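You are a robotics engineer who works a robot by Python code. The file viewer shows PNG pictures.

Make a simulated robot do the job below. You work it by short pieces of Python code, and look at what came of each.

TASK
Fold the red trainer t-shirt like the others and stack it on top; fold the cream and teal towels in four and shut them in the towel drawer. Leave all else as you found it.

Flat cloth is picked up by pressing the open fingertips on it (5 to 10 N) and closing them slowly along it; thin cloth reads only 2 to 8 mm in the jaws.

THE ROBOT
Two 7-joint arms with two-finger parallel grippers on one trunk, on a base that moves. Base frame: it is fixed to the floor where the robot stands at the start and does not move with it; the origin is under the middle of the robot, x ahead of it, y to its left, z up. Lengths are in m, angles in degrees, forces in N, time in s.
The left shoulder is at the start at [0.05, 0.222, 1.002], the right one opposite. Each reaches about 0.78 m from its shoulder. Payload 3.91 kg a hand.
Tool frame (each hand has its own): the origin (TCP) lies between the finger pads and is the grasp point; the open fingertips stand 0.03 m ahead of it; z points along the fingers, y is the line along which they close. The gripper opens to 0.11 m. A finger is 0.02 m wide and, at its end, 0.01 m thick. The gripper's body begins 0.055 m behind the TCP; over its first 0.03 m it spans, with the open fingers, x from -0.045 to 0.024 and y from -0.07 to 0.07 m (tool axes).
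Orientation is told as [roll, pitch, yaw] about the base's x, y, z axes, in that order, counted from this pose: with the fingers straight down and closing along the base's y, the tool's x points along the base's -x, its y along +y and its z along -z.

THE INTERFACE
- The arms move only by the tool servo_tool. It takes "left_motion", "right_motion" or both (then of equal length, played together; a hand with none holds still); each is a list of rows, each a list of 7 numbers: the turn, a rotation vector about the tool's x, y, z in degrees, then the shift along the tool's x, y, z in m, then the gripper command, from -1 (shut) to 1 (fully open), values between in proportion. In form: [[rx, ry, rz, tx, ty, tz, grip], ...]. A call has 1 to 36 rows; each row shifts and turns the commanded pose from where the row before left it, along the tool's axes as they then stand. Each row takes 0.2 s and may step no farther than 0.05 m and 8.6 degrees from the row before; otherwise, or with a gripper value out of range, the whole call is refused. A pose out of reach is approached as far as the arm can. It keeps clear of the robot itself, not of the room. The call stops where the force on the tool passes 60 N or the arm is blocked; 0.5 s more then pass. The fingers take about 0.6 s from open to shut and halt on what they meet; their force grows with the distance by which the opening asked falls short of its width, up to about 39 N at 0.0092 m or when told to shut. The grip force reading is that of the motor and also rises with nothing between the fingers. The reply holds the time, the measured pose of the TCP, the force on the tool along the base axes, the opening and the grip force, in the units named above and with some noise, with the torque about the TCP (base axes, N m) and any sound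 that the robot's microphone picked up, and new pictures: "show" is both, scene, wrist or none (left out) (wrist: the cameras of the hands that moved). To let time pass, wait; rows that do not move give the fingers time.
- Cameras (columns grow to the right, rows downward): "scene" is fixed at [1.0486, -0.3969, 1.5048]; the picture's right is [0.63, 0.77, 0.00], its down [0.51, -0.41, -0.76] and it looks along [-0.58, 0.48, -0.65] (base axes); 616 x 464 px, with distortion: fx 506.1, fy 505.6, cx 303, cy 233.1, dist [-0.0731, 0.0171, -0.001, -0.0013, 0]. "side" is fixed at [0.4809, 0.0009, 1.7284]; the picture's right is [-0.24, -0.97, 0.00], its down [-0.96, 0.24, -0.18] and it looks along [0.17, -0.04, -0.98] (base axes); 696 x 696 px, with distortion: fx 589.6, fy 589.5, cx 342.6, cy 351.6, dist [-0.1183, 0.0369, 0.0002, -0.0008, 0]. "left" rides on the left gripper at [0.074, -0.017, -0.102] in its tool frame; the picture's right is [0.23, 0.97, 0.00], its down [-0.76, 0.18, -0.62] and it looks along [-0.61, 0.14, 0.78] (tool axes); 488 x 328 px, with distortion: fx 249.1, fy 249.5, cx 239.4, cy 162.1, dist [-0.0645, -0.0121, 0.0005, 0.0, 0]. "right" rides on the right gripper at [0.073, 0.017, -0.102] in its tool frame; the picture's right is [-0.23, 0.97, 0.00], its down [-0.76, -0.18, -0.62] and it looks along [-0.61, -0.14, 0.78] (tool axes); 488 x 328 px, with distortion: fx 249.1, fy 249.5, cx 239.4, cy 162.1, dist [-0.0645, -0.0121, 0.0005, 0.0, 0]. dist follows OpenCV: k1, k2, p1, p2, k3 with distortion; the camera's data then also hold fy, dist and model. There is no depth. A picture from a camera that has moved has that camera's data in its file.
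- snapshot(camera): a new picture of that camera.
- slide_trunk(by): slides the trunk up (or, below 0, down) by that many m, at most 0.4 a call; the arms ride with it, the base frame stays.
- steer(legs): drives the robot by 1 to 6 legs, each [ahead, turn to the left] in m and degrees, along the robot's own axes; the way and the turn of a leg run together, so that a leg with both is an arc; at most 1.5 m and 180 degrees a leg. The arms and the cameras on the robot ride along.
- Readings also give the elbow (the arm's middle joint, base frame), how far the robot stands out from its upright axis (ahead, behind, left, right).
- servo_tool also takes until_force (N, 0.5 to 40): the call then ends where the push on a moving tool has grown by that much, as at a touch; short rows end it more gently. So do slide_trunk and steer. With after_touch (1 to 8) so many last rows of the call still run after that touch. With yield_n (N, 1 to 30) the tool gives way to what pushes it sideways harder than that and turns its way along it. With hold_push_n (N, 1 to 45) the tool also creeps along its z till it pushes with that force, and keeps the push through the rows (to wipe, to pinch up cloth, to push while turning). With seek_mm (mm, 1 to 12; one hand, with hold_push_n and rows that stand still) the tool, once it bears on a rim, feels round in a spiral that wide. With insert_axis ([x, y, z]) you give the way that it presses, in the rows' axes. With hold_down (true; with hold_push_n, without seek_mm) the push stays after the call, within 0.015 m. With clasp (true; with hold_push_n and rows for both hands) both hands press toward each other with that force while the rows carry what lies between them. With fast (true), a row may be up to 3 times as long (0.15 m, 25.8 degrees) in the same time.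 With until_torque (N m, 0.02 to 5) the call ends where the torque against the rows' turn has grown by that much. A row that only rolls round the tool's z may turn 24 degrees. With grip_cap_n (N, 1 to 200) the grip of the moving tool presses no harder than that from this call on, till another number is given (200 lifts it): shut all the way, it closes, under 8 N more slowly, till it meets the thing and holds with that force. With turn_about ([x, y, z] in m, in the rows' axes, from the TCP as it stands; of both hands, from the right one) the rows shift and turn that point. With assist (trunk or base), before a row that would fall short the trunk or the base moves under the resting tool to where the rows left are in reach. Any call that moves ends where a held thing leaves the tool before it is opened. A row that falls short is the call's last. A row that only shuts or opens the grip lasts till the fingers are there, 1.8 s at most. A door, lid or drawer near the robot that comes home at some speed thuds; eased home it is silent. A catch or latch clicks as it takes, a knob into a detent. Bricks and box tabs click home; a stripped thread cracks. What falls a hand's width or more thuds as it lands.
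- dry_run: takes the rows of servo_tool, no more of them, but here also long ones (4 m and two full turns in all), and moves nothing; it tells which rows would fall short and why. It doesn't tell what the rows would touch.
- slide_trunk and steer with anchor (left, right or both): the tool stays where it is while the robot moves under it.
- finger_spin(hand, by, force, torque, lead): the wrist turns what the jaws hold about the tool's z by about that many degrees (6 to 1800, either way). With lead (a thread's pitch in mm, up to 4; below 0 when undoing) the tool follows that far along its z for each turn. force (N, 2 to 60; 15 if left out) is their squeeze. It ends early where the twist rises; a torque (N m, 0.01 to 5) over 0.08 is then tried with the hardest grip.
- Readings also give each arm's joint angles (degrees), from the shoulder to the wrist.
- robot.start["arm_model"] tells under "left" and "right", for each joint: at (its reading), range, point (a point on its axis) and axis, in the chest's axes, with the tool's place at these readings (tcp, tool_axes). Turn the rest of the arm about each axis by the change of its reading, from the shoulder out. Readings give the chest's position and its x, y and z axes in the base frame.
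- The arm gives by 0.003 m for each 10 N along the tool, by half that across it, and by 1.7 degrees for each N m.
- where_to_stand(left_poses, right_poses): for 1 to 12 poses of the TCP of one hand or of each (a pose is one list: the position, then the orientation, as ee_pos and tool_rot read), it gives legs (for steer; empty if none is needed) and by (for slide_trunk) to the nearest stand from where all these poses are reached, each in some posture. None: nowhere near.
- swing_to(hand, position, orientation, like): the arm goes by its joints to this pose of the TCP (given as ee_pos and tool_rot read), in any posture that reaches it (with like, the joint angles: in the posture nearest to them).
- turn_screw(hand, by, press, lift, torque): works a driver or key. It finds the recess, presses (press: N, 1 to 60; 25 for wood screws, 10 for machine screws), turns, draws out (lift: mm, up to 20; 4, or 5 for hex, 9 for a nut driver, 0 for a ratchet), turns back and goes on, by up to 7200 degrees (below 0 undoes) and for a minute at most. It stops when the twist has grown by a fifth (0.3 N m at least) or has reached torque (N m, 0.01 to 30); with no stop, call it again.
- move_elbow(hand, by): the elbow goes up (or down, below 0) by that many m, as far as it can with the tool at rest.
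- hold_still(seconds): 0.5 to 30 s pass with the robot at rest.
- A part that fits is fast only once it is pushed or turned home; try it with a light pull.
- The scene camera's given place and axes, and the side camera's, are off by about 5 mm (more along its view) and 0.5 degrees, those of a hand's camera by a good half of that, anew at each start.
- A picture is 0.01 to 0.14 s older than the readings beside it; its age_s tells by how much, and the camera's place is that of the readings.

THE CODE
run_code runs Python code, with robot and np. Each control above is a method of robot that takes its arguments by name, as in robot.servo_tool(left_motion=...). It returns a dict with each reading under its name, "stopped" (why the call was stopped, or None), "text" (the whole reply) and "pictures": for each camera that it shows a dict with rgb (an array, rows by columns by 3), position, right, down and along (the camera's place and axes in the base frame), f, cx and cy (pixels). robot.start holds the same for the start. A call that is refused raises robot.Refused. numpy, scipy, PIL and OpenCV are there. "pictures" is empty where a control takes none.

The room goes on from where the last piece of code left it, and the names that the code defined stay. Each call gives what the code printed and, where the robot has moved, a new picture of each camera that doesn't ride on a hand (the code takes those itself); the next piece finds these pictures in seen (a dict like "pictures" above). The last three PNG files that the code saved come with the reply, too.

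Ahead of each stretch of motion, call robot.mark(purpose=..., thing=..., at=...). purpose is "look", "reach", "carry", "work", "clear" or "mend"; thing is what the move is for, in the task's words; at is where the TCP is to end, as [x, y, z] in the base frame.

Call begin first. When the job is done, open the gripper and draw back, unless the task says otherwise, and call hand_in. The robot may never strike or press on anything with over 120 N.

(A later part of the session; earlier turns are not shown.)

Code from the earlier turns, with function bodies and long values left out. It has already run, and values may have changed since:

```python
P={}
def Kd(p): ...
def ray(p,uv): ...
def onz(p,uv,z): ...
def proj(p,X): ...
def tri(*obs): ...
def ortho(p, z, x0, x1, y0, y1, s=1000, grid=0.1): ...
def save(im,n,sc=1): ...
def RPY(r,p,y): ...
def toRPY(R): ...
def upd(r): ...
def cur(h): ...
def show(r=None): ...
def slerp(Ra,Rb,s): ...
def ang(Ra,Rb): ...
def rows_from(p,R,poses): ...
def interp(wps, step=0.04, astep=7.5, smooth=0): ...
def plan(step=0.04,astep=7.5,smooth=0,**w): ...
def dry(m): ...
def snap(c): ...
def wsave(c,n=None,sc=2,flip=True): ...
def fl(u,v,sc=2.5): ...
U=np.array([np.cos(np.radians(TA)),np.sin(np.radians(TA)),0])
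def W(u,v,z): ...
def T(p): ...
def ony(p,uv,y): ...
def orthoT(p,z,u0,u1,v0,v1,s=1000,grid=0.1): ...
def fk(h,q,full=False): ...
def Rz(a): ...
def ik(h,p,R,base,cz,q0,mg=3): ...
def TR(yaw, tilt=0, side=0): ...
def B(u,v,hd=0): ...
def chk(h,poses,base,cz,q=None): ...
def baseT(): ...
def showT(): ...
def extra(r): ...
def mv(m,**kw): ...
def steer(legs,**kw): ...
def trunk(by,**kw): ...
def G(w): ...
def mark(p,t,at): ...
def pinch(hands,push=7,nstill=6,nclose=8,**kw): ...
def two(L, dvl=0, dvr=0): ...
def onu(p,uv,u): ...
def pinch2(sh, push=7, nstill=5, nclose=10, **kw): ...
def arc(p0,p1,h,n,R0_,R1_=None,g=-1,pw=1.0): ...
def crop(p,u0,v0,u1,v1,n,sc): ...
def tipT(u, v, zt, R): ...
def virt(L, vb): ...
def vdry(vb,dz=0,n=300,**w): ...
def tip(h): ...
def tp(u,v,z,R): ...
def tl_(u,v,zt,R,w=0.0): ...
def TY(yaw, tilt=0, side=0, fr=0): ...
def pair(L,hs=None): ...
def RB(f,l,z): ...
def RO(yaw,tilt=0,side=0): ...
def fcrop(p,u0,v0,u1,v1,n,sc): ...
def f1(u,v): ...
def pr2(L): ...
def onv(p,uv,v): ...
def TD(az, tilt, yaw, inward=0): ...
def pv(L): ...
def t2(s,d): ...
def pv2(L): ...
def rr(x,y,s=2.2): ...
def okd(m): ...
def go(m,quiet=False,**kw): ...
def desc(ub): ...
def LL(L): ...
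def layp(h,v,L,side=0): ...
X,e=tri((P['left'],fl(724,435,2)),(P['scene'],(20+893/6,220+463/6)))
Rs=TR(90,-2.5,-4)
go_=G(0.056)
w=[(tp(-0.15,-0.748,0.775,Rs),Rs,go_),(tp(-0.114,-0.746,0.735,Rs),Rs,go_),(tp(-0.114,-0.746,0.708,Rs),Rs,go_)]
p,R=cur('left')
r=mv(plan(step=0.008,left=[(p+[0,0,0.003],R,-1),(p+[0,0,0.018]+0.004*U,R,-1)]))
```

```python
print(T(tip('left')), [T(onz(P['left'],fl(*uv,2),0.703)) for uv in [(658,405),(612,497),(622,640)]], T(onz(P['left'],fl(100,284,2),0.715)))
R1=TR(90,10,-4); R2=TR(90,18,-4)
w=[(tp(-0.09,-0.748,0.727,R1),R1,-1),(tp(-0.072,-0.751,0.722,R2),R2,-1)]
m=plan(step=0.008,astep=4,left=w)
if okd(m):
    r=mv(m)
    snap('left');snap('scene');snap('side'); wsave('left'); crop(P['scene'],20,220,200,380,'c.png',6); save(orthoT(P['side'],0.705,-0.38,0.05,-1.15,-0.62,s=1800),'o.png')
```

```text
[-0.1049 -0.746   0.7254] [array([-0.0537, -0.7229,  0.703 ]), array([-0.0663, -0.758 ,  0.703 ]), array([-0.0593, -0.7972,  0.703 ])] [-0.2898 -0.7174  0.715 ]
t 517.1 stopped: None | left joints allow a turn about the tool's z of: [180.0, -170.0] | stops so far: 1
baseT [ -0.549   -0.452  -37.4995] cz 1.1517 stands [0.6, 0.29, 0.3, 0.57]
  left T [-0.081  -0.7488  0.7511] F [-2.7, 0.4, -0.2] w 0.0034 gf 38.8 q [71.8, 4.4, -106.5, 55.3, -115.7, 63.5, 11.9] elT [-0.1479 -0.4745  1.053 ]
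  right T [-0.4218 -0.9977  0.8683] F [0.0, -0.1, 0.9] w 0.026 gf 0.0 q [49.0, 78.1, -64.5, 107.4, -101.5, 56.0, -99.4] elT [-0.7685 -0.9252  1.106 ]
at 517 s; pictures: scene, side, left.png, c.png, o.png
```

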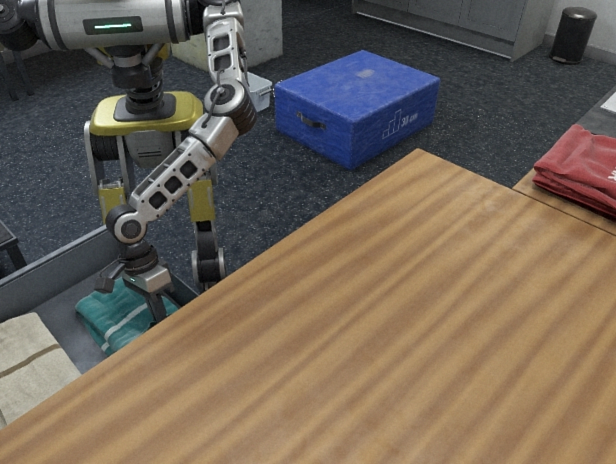

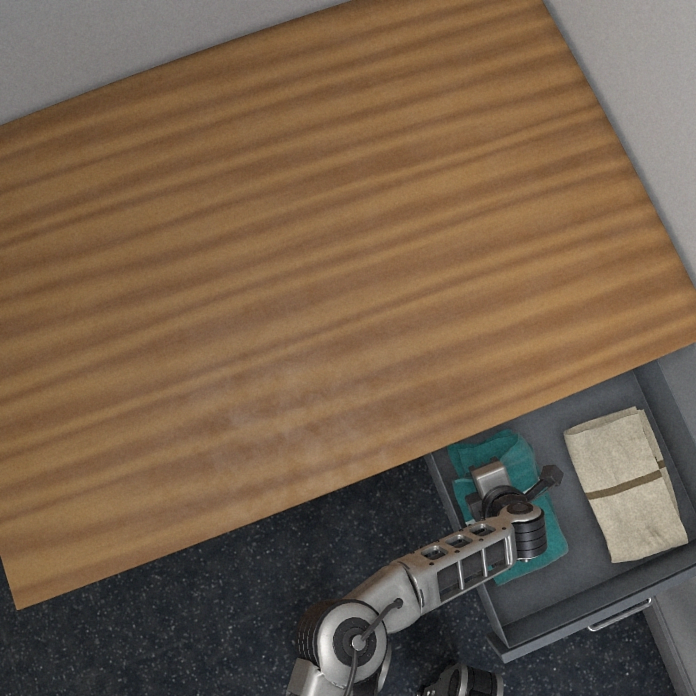

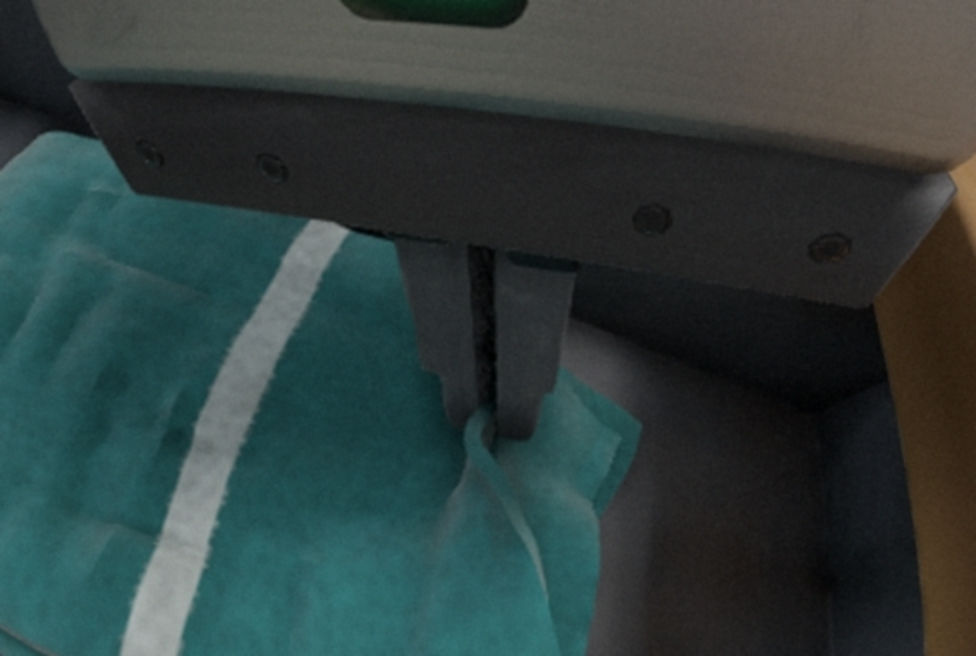

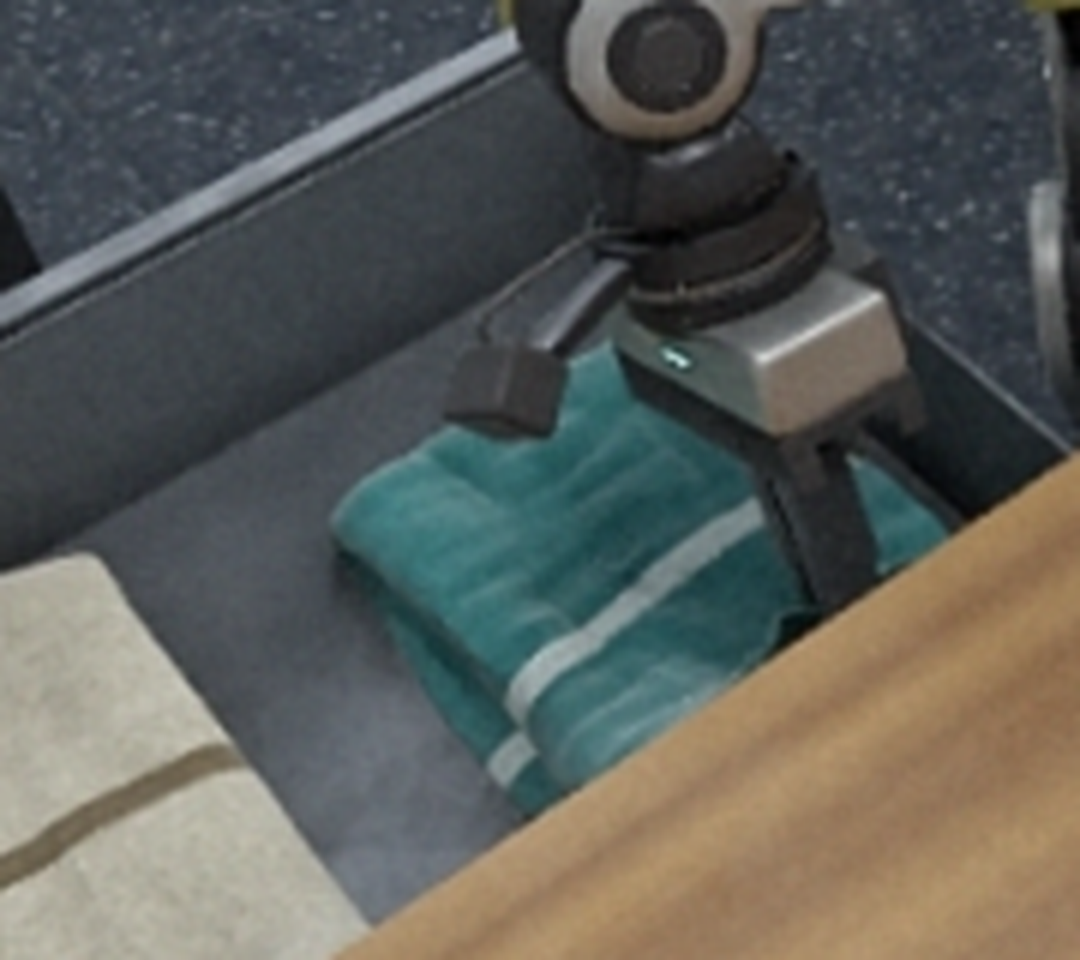

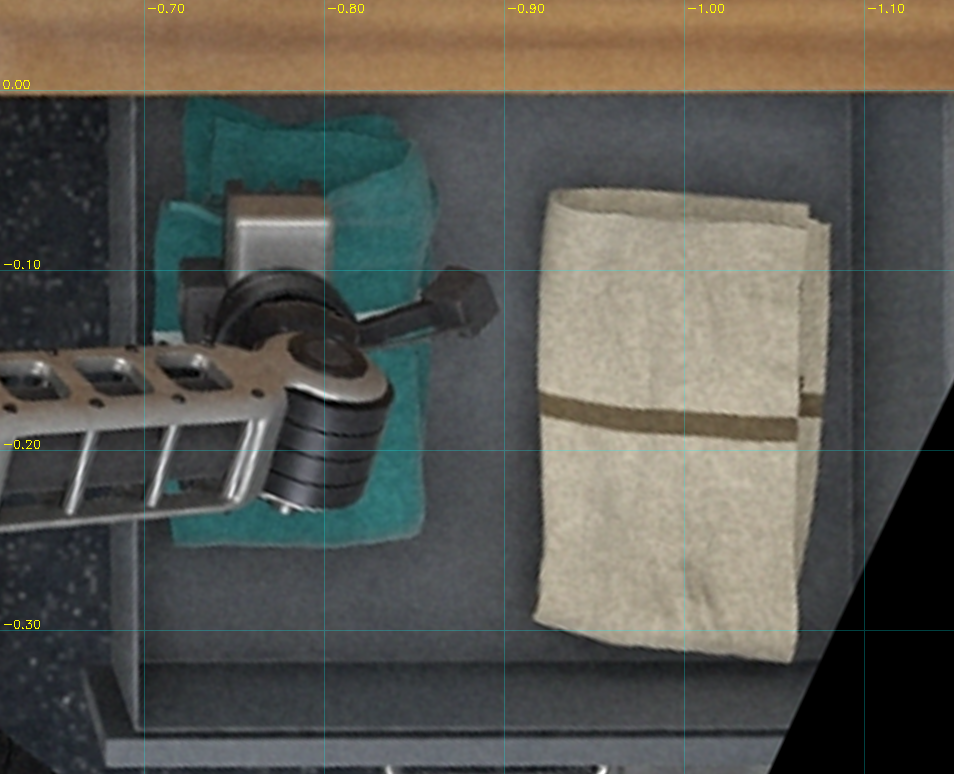

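```python
def bright(im,k=1.7): return np.clip(im.astype(float)*k,0,255).astype(np.uint8)
A=np.mean([snap('left')['rgb'].astype(float) for i in range(4)],0)[::-1,::-1]
save(bright(A[170:328,190:350],2.0),'a.png',6)
S=np.mean([snap('side')['rgb'].astype(float) for i in range(4)],0)
save(bright(S[415:595,430:590],1.8),'b.png',6)
snap('right'); save(bright(P['right']['rgb'][::-1,::-1],1.3),'right.png',2)
print([T(onz(P['left'],fl(*uv,2),0.693)) for uv in [(828,410),(830,600)]])
```

```text
[array([ 0.0891, -0.678 ,  0.693 ]), array([ 0.081 , -0.7656,  0.693 ])]
at 517 s; pictures: a.png, b.png, right.png
```

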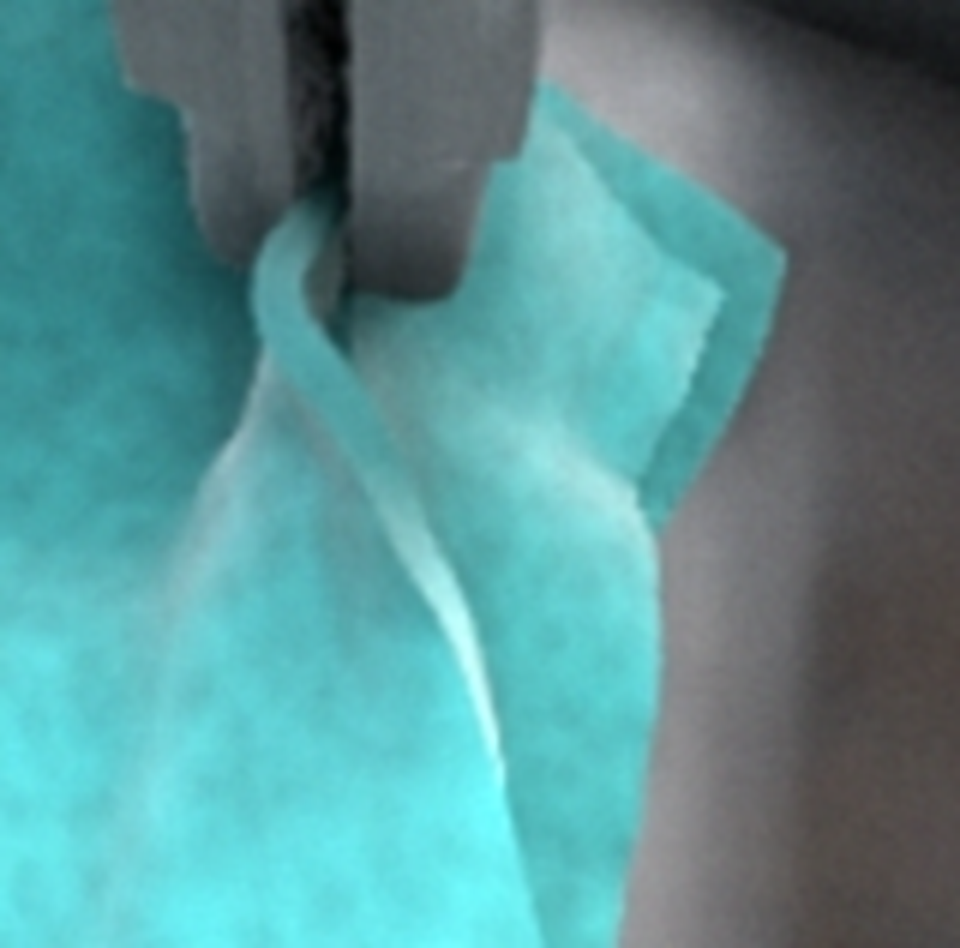

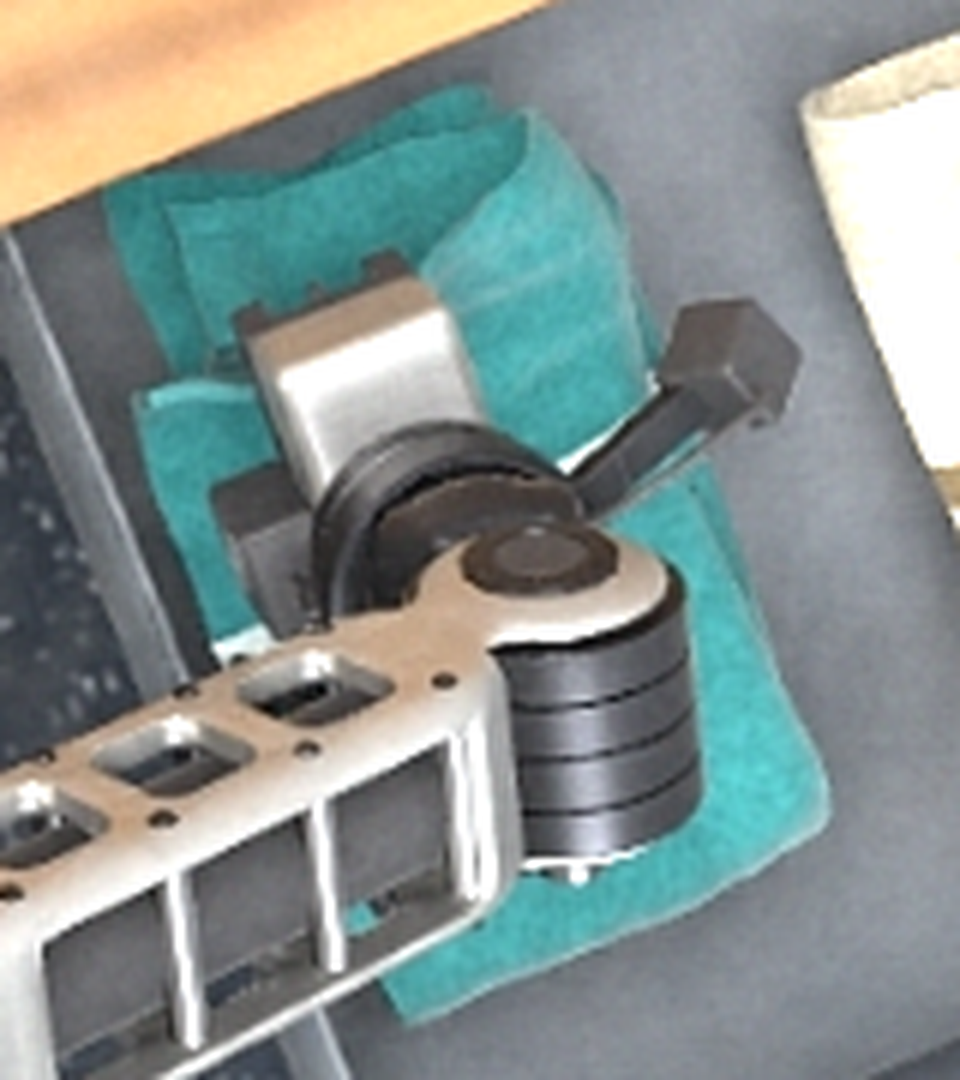

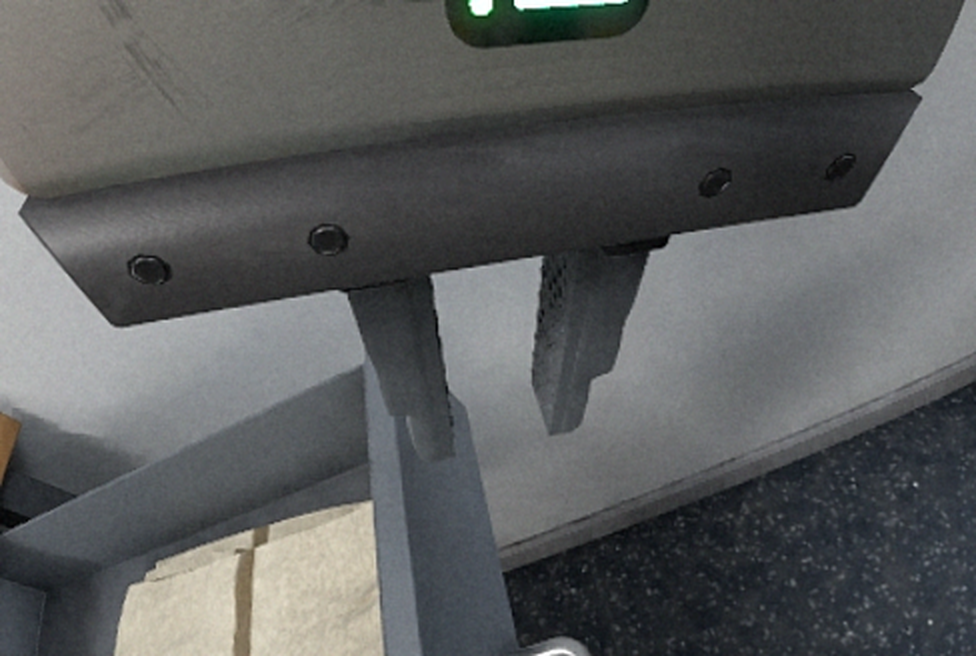

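```python
R2=TR(90,16,-4)
w=[(tp(-0.076,-0.752,0.745,R2),R2,-1),(tp(-0.084,-0.754,0.775,R2),R2,-1)]
mark('mend','teal towel',w[-1][0]); r=mv(plan(step=0.012,left=w))
A=np.mean([snap('left')['rgb'].astype(float) for i in range(2)],0)[::-1,::-1]; save(bright(A,1.6),'a.png',2)
S=np.mean([snap('side')['rgb'].astype(float) for i in range(2)],0); save(bright(S[415:595,430:590],1.6),'b.png',5)
S=np.mean([snap('scene')['rgb'].astype(float) for i in range(2)],0); save(bright(S[240:380,50:210],1.4),'c.png',6)
```

```text
t 518.7 stopped: None | left joints allow a turn about the tool's z of: [180.0, -180.0] | stops so far: 1
baseT [ -0.549   -0.452  -37.4995] cz 1.1517 stands [0.6, 0.29, 0.31, 0.57]
  left T [-0.0923 -0.7524  0.8033] F [-1.8, 2.4, -1.7] w 0.0034 gf 38.3 q [77.4, 7.0, -103.9, 63.7, -112.5, 70.0, 13.4] elT [-0.1332 -0.4693  1.082 ]
  right T [-0.4217 -0.9978  0.8682] F [0.0, -0.1, 0.9] w 0.026 gf 0.1 q [49.0, 78.1, -64.5, 107.4, -101.5, 56.0, -99.4] elT [-0.7685 -0.9252  1.106 ]
at 519 s; pictures: scene, side, a.png, b.png, c.png
```

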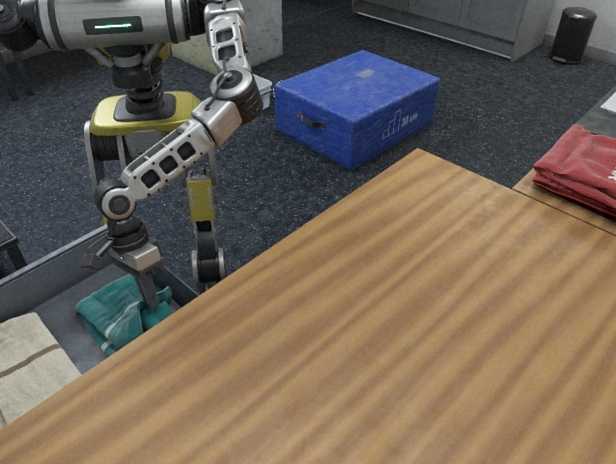

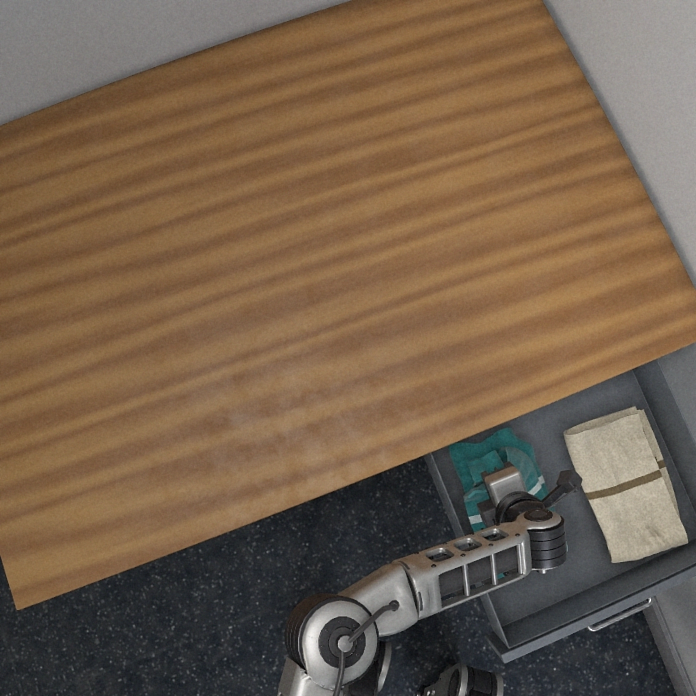

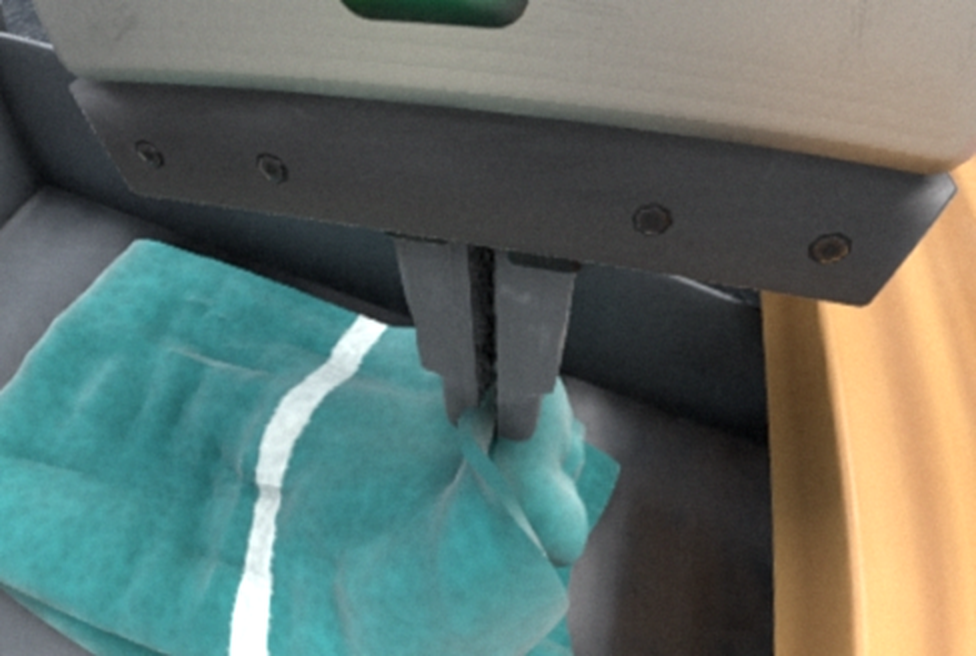

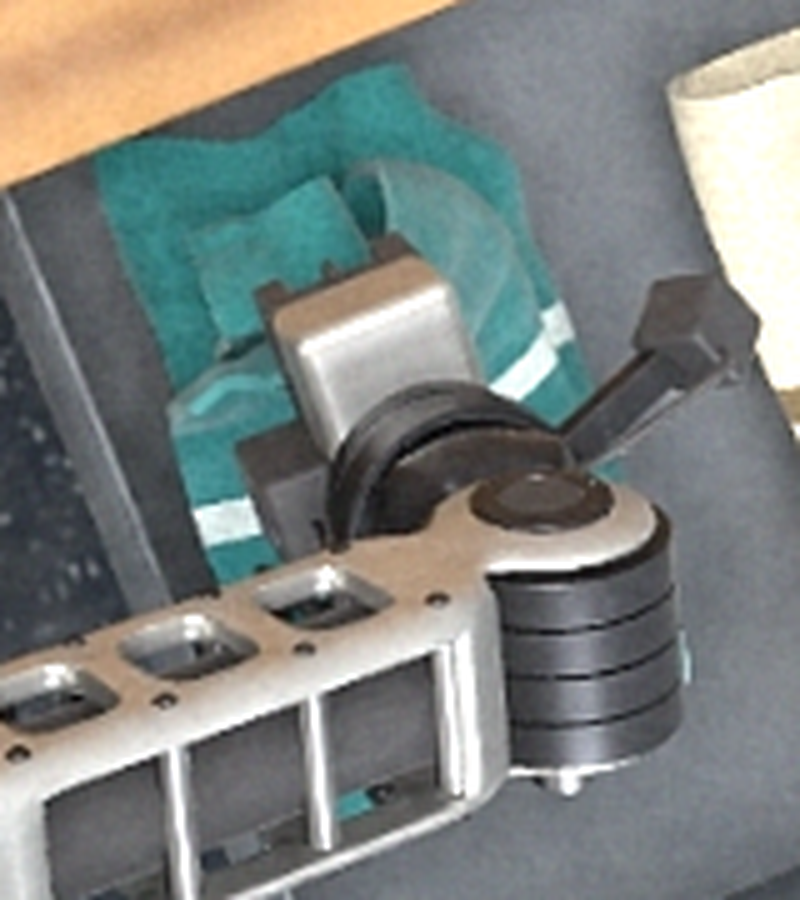

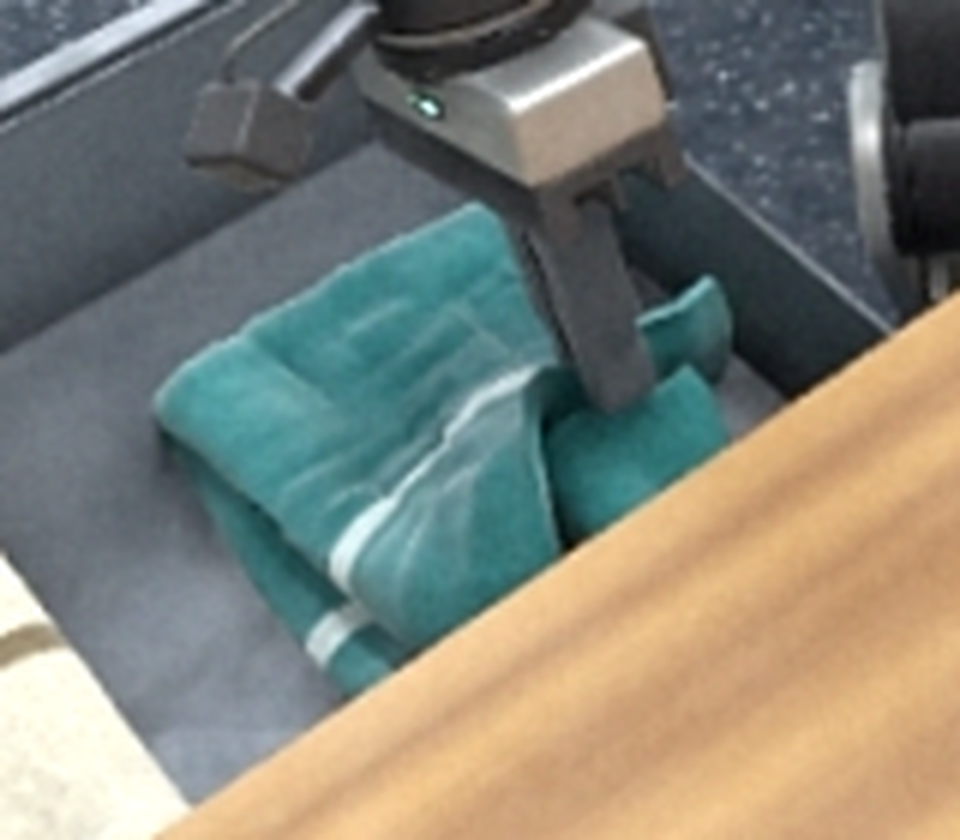

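```python
pl,Rl=cur('left'); pr_,Rr=cur('right')
RLh=RO(90,22,-55); RRh=RO(-90,15,25)
Lp=[W(-0.125,-0.755,0.89),W(-0.15,-0.755,1.04),W(-0.15,-0.745,1.2),W(-0.15,-0.725,1.34),RB(0.473,0.04,1.43)]
wl=[(p-0.03*slerp(Rl,RLh,s)[:,2],slerp(Rl,RLh,s),-1) for p,s in zip(Lp,(0.05,0.25,0.55,0.82,1))]
tr_=RB(0.44,-0.30,1.0); g=G(0.05)
wr=[(pr_+(tr_-pr_)*s,slerp(Rr,RRh,s),g) for s in (0.15,0.4,0.65,0.85,1)]
m=plan(step=0.028,astep=6,smooth=2,left=wl,right=wr); print(len(m['left_motion'])); r=dry(m)
if 'every row' in r['text']:
    mark('mend','teal towel',wl[-1][0]); r=mv(m)
    snap('scene');snap('side');snap('right'); save(P['scene']['rgb'],'scene.png',2); wsave('right')
```

```text
26
every row is in reach
t 524.8 stopped: None | left joints allow a turn about the tool's z of: [150.0, -200.0] | right joints allow a turn about the tool's z of: [230.0, -110.0] | stops so far: 1
baseT [ -0.549   -0.452  -37.4995] cz 1.152 stands [0.49, 0.29, 0.4, 0.57]
  left T [-0.1443 -0.6809  1.4462] F [-1.4, 1.1, -0.9] w 0.0029 gf 39.5 q [121.0, 23.8, -52.2, 63.0, -71.9, 88.0, -19.6] elT [-0.1242 -0.3636  1.306 ]
  right T [-0.3828 -0.9577  0.9994] F [-0.3, 0.7, 1.0] w 0.0502 gf 0.0 q [60.9, 74.9, -53.6, 108.2, -80.9, 74.2, -57.1] elT [-0.7485 -0.9348  1.117 ]
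at 525 s; pictures: scene, side, scene.png, right.png
```

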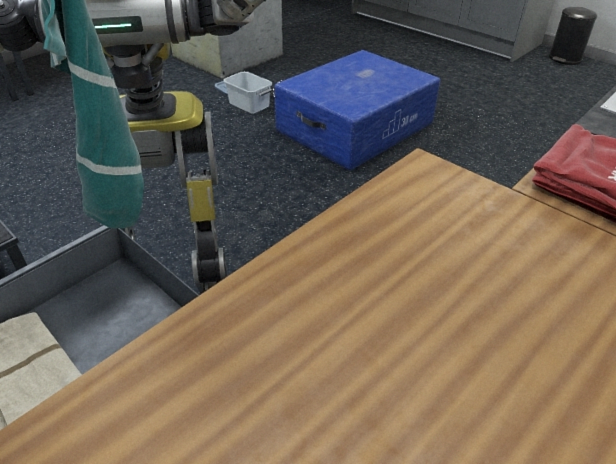

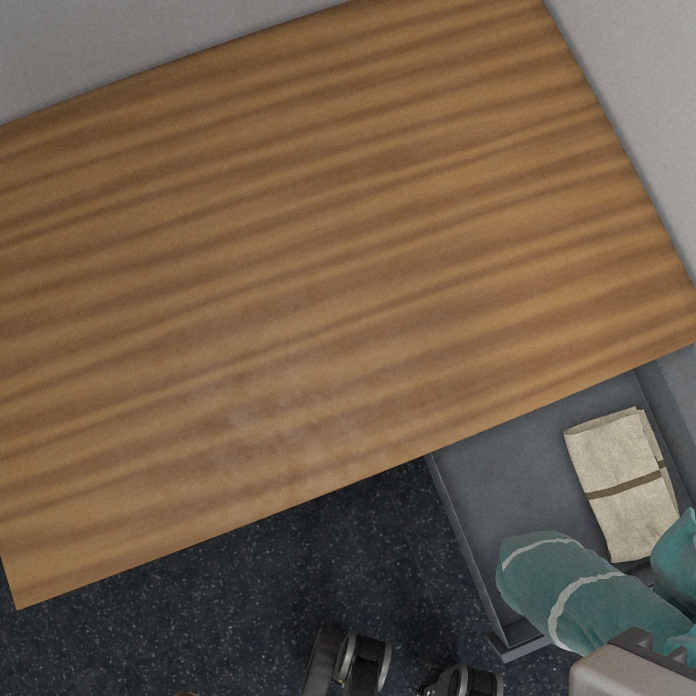

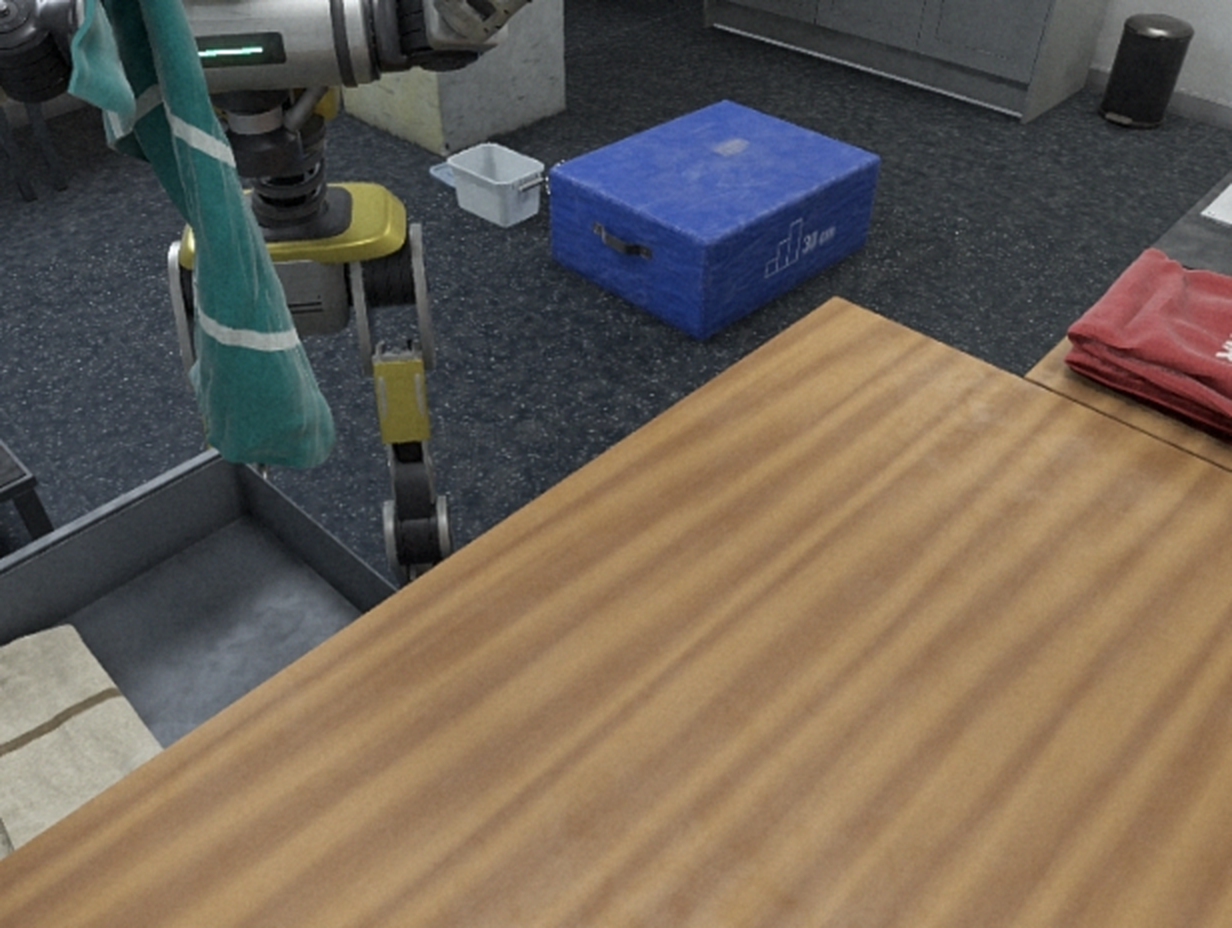

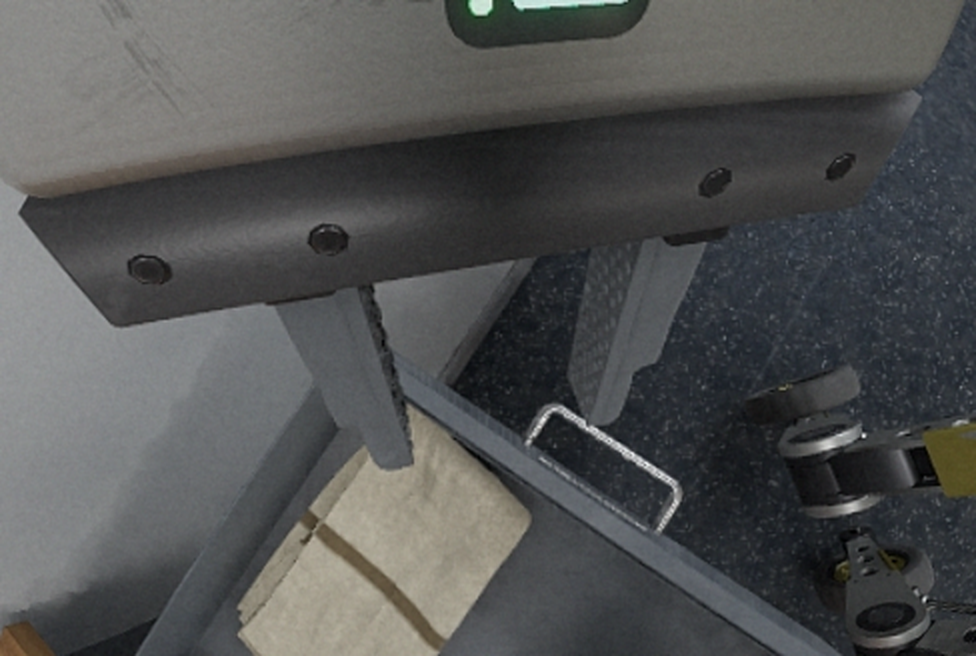

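```python
import inspect, time
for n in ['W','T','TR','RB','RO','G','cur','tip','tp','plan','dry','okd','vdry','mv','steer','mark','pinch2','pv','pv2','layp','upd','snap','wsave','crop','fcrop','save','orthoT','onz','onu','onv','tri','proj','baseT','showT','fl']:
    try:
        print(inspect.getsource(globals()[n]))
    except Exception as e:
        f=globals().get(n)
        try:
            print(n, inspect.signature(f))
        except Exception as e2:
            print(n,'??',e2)
showT()
```

```text
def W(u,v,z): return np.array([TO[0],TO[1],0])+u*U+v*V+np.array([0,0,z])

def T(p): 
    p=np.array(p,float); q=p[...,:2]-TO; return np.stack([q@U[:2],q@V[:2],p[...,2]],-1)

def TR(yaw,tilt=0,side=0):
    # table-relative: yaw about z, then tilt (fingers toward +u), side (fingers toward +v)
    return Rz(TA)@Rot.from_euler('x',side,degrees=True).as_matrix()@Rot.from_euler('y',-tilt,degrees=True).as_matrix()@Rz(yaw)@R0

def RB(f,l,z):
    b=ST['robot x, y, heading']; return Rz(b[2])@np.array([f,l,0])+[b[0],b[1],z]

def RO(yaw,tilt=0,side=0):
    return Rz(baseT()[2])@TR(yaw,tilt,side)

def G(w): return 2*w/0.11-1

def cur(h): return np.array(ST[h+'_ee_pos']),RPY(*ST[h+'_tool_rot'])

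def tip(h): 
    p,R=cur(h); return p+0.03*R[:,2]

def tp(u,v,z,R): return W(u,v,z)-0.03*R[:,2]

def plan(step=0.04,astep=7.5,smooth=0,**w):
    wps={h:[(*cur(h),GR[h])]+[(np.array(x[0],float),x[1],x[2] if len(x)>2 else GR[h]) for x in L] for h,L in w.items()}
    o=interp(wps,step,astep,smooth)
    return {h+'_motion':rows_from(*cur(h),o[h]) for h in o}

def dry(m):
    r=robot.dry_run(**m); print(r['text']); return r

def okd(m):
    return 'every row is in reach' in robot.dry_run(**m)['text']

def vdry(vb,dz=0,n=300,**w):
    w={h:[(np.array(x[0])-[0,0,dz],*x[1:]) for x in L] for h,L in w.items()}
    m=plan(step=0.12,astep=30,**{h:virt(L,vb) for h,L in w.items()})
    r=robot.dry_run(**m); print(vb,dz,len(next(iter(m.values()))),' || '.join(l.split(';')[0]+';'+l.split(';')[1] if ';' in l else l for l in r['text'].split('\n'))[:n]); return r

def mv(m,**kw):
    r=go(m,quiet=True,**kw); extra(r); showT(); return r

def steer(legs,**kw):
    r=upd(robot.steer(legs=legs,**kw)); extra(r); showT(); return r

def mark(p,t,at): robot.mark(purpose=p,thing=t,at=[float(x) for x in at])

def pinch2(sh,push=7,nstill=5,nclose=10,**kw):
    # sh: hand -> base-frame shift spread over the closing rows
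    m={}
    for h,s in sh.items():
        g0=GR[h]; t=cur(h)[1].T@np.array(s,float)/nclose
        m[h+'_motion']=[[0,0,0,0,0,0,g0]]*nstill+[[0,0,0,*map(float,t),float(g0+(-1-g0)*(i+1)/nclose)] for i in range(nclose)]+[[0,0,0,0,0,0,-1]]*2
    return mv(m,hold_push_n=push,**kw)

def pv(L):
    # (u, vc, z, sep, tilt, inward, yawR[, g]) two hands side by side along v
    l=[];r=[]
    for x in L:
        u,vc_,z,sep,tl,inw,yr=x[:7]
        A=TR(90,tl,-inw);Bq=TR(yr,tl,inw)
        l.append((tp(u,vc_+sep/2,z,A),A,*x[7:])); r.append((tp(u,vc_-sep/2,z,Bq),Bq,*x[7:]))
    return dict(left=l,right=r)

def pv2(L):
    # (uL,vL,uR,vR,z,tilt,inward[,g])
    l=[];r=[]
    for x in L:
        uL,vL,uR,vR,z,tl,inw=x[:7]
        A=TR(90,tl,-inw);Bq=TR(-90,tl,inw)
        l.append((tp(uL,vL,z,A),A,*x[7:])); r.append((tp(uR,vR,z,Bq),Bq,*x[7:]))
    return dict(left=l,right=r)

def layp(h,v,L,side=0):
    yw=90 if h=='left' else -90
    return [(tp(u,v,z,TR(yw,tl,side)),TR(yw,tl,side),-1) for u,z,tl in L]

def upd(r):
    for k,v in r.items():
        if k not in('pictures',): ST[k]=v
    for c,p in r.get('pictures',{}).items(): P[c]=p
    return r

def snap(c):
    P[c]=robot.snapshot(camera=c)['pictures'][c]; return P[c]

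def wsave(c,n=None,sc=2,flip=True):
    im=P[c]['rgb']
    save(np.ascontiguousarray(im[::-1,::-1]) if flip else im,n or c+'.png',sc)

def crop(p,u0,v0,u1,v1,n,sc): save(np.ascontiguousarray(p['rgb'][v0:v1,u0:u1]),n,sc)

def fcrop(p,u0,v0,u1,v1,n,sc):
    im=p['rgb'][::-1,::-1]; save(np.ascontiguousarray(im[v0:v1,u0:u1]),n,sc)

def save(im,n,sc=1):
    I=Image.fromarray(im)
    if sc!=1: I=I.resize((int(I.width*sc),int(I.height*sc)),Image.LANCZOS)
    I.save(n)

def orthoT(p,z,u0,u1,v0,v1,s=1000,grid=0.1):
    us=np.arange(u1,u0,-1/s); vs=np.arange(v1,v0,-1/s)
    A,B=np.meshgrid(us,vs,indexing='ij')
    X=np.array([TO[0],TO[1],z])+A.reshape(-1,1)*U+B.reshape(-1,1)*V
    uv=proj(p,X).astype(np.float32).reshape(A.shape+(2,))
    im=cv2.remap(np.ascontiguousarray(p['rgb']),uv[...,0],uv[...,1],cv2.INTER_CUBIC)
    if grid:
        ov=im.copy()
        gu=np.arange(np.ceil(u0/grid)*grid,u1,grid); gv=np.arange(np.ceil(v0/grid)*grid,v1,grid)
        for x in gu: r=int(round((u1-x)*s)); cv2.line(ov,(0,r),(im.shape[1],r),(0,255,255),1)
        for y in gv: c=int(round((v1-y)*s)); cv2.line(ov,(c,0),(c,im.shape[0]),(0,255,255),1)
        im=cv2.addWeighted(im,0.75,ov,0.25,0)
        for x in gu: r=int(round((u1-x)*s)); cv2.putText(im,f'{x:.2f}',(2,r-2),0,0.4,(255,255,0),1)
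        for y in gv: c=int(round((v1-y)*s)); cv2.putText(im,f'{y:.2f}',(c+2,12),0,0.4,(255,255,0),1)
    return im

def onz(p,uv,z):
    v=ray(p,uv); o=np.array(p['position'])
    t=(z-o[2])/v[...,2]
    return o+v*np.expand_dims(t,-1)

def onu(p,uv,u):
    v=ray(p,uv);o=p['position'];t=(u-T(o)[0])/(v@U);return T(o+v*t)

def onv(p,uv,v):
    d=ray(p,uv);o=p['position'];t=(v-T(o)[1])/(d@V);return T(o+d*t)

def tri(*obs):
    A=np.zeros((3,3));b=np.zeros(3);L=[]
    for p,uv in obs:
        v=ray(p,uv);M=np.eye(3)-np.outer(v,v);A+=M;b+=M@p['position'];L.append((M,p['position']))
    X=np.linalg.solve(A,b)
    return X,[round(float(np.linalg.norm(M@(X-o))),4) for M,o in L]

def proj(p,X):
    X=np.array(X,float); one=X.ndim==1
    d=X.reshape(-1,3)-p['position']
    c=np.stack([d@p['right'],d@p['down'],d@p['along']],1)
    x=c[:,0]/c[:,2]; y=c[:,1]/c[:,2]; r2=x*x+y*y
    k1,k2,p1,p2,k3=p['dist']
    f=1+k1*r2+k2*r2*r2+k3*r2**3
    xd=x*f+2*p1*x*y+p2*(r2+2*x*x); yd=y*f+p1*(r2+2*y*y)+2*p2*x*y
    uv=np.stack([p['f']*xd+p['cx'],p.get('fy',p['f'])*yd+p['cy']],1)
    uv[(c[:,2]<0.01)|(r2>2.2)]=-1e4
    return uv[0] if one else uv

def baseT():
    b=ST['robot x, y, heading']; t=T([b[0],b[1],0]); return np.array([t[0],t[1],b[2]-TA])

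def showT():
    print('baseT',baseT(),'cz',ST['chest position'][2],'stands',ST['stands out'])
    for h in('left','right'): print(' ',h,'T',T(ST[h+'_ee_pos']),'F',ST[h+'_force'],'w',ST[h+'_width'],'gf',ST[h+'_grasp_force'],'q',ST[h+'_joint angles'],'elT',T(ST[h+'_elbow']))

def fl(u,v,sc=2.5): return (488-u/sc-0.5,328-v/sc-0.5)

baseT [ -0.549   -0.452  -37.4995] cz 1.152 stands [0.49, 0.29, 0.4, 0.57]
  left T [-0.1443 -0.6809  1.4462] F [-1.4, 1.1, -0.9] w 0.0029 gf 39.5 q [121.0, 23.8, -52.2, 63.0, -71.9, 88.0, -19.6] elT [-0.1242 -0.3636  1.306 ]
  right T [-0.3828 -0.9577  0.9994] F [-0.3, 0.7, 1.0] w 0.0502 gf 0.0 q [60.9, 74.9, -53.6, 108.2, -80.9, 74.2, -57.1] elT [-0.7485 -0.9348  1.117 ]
at 525 s; pictures: none, as the robot has not moved
```

```python
for c in ['scene','side','left','right']: snap(c)
save(P['scene']['rgb'],'scene.png',1.6); save(P['side']['rgb'],'side.png',1.3); wsave('left',flip=False)
```

```text
at 530 s; pictures: scene.png, side.png, left.png
```

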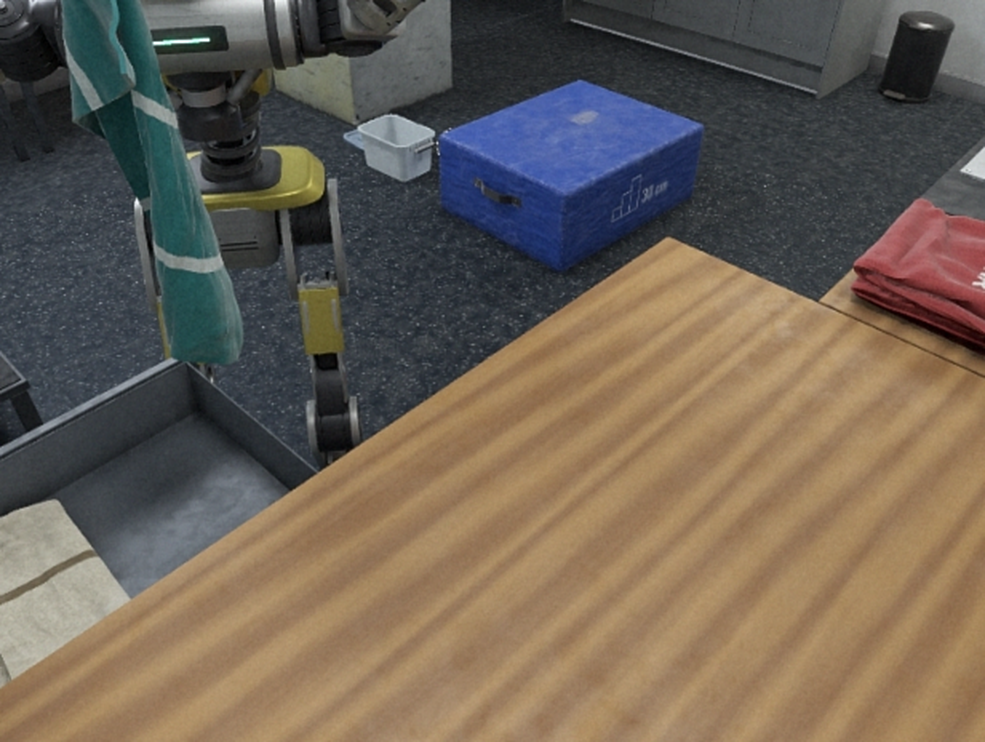

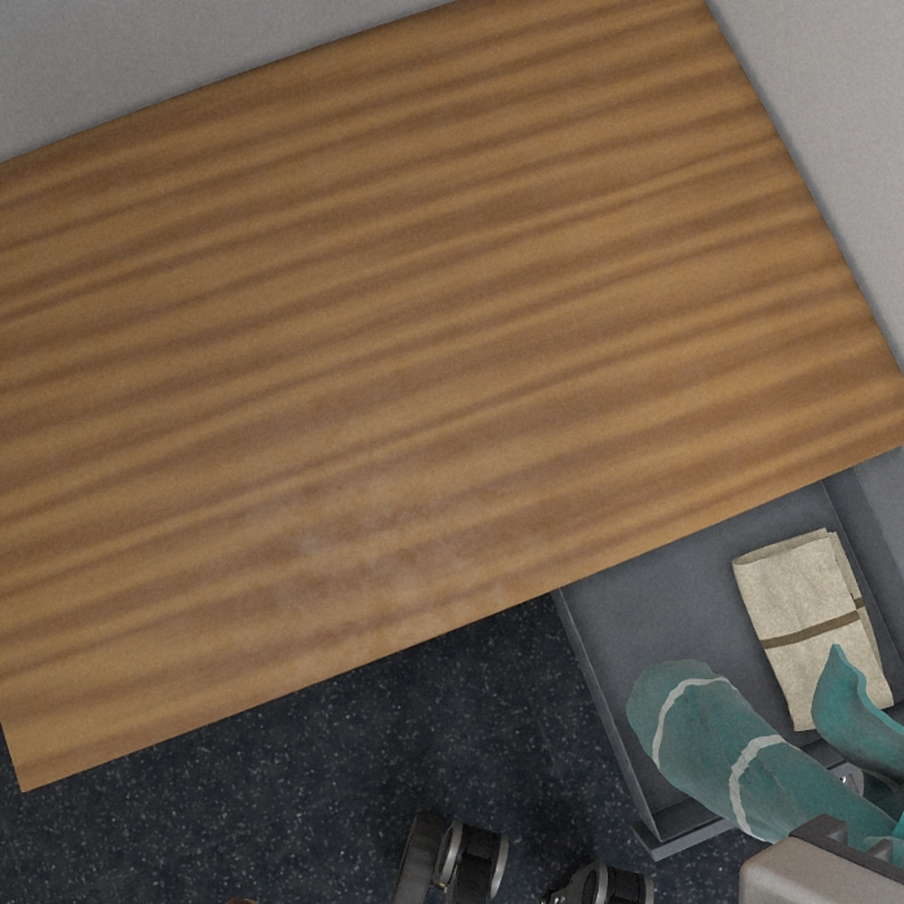

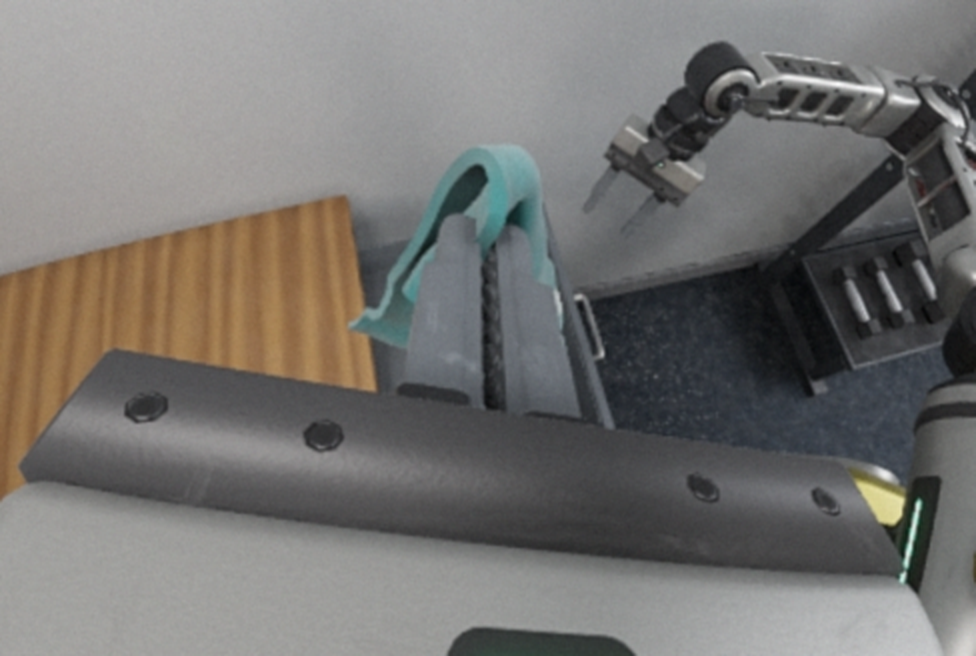

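```python
mark('mend','teal towel',W(0.13,-0.33,1.44))
r=steer([[0,37.5],[0.215,8]])
print(r['stopped'])
time.sleep(2.5)
for c in ['left','right']: snap(c)
wsave('right',flip=False)
```

```text
t 534.0 stopped: None | stops so far: 1
baseT [-0.3381 -0.437   8.4005] cz 1.152 stands [0.49, 0.29, 0.4, 0.57]
  left T [ 0.1094 -0.3046  1.4454] F [-1.4, -1.4, 1.4] w 0.0029 gf 39.1 q [121.0, 23.8, -52.4, 63.0, -71.9, 88.0, -19.5] elT [-0.1053 -0.0697  1.306 ]
  right T [ 0.1423 -0.6678  0.9994] F [-0.1, 0.1, 0.0] w 0.0502 gf 0.1 q [60.9, 74.9, -53.5, 108.1, -81.0, 74.2, -57.2] elT [-0.1284 -0.9142  1.117 ]
None
at 537 s; pictures: scene, side, right.png
```

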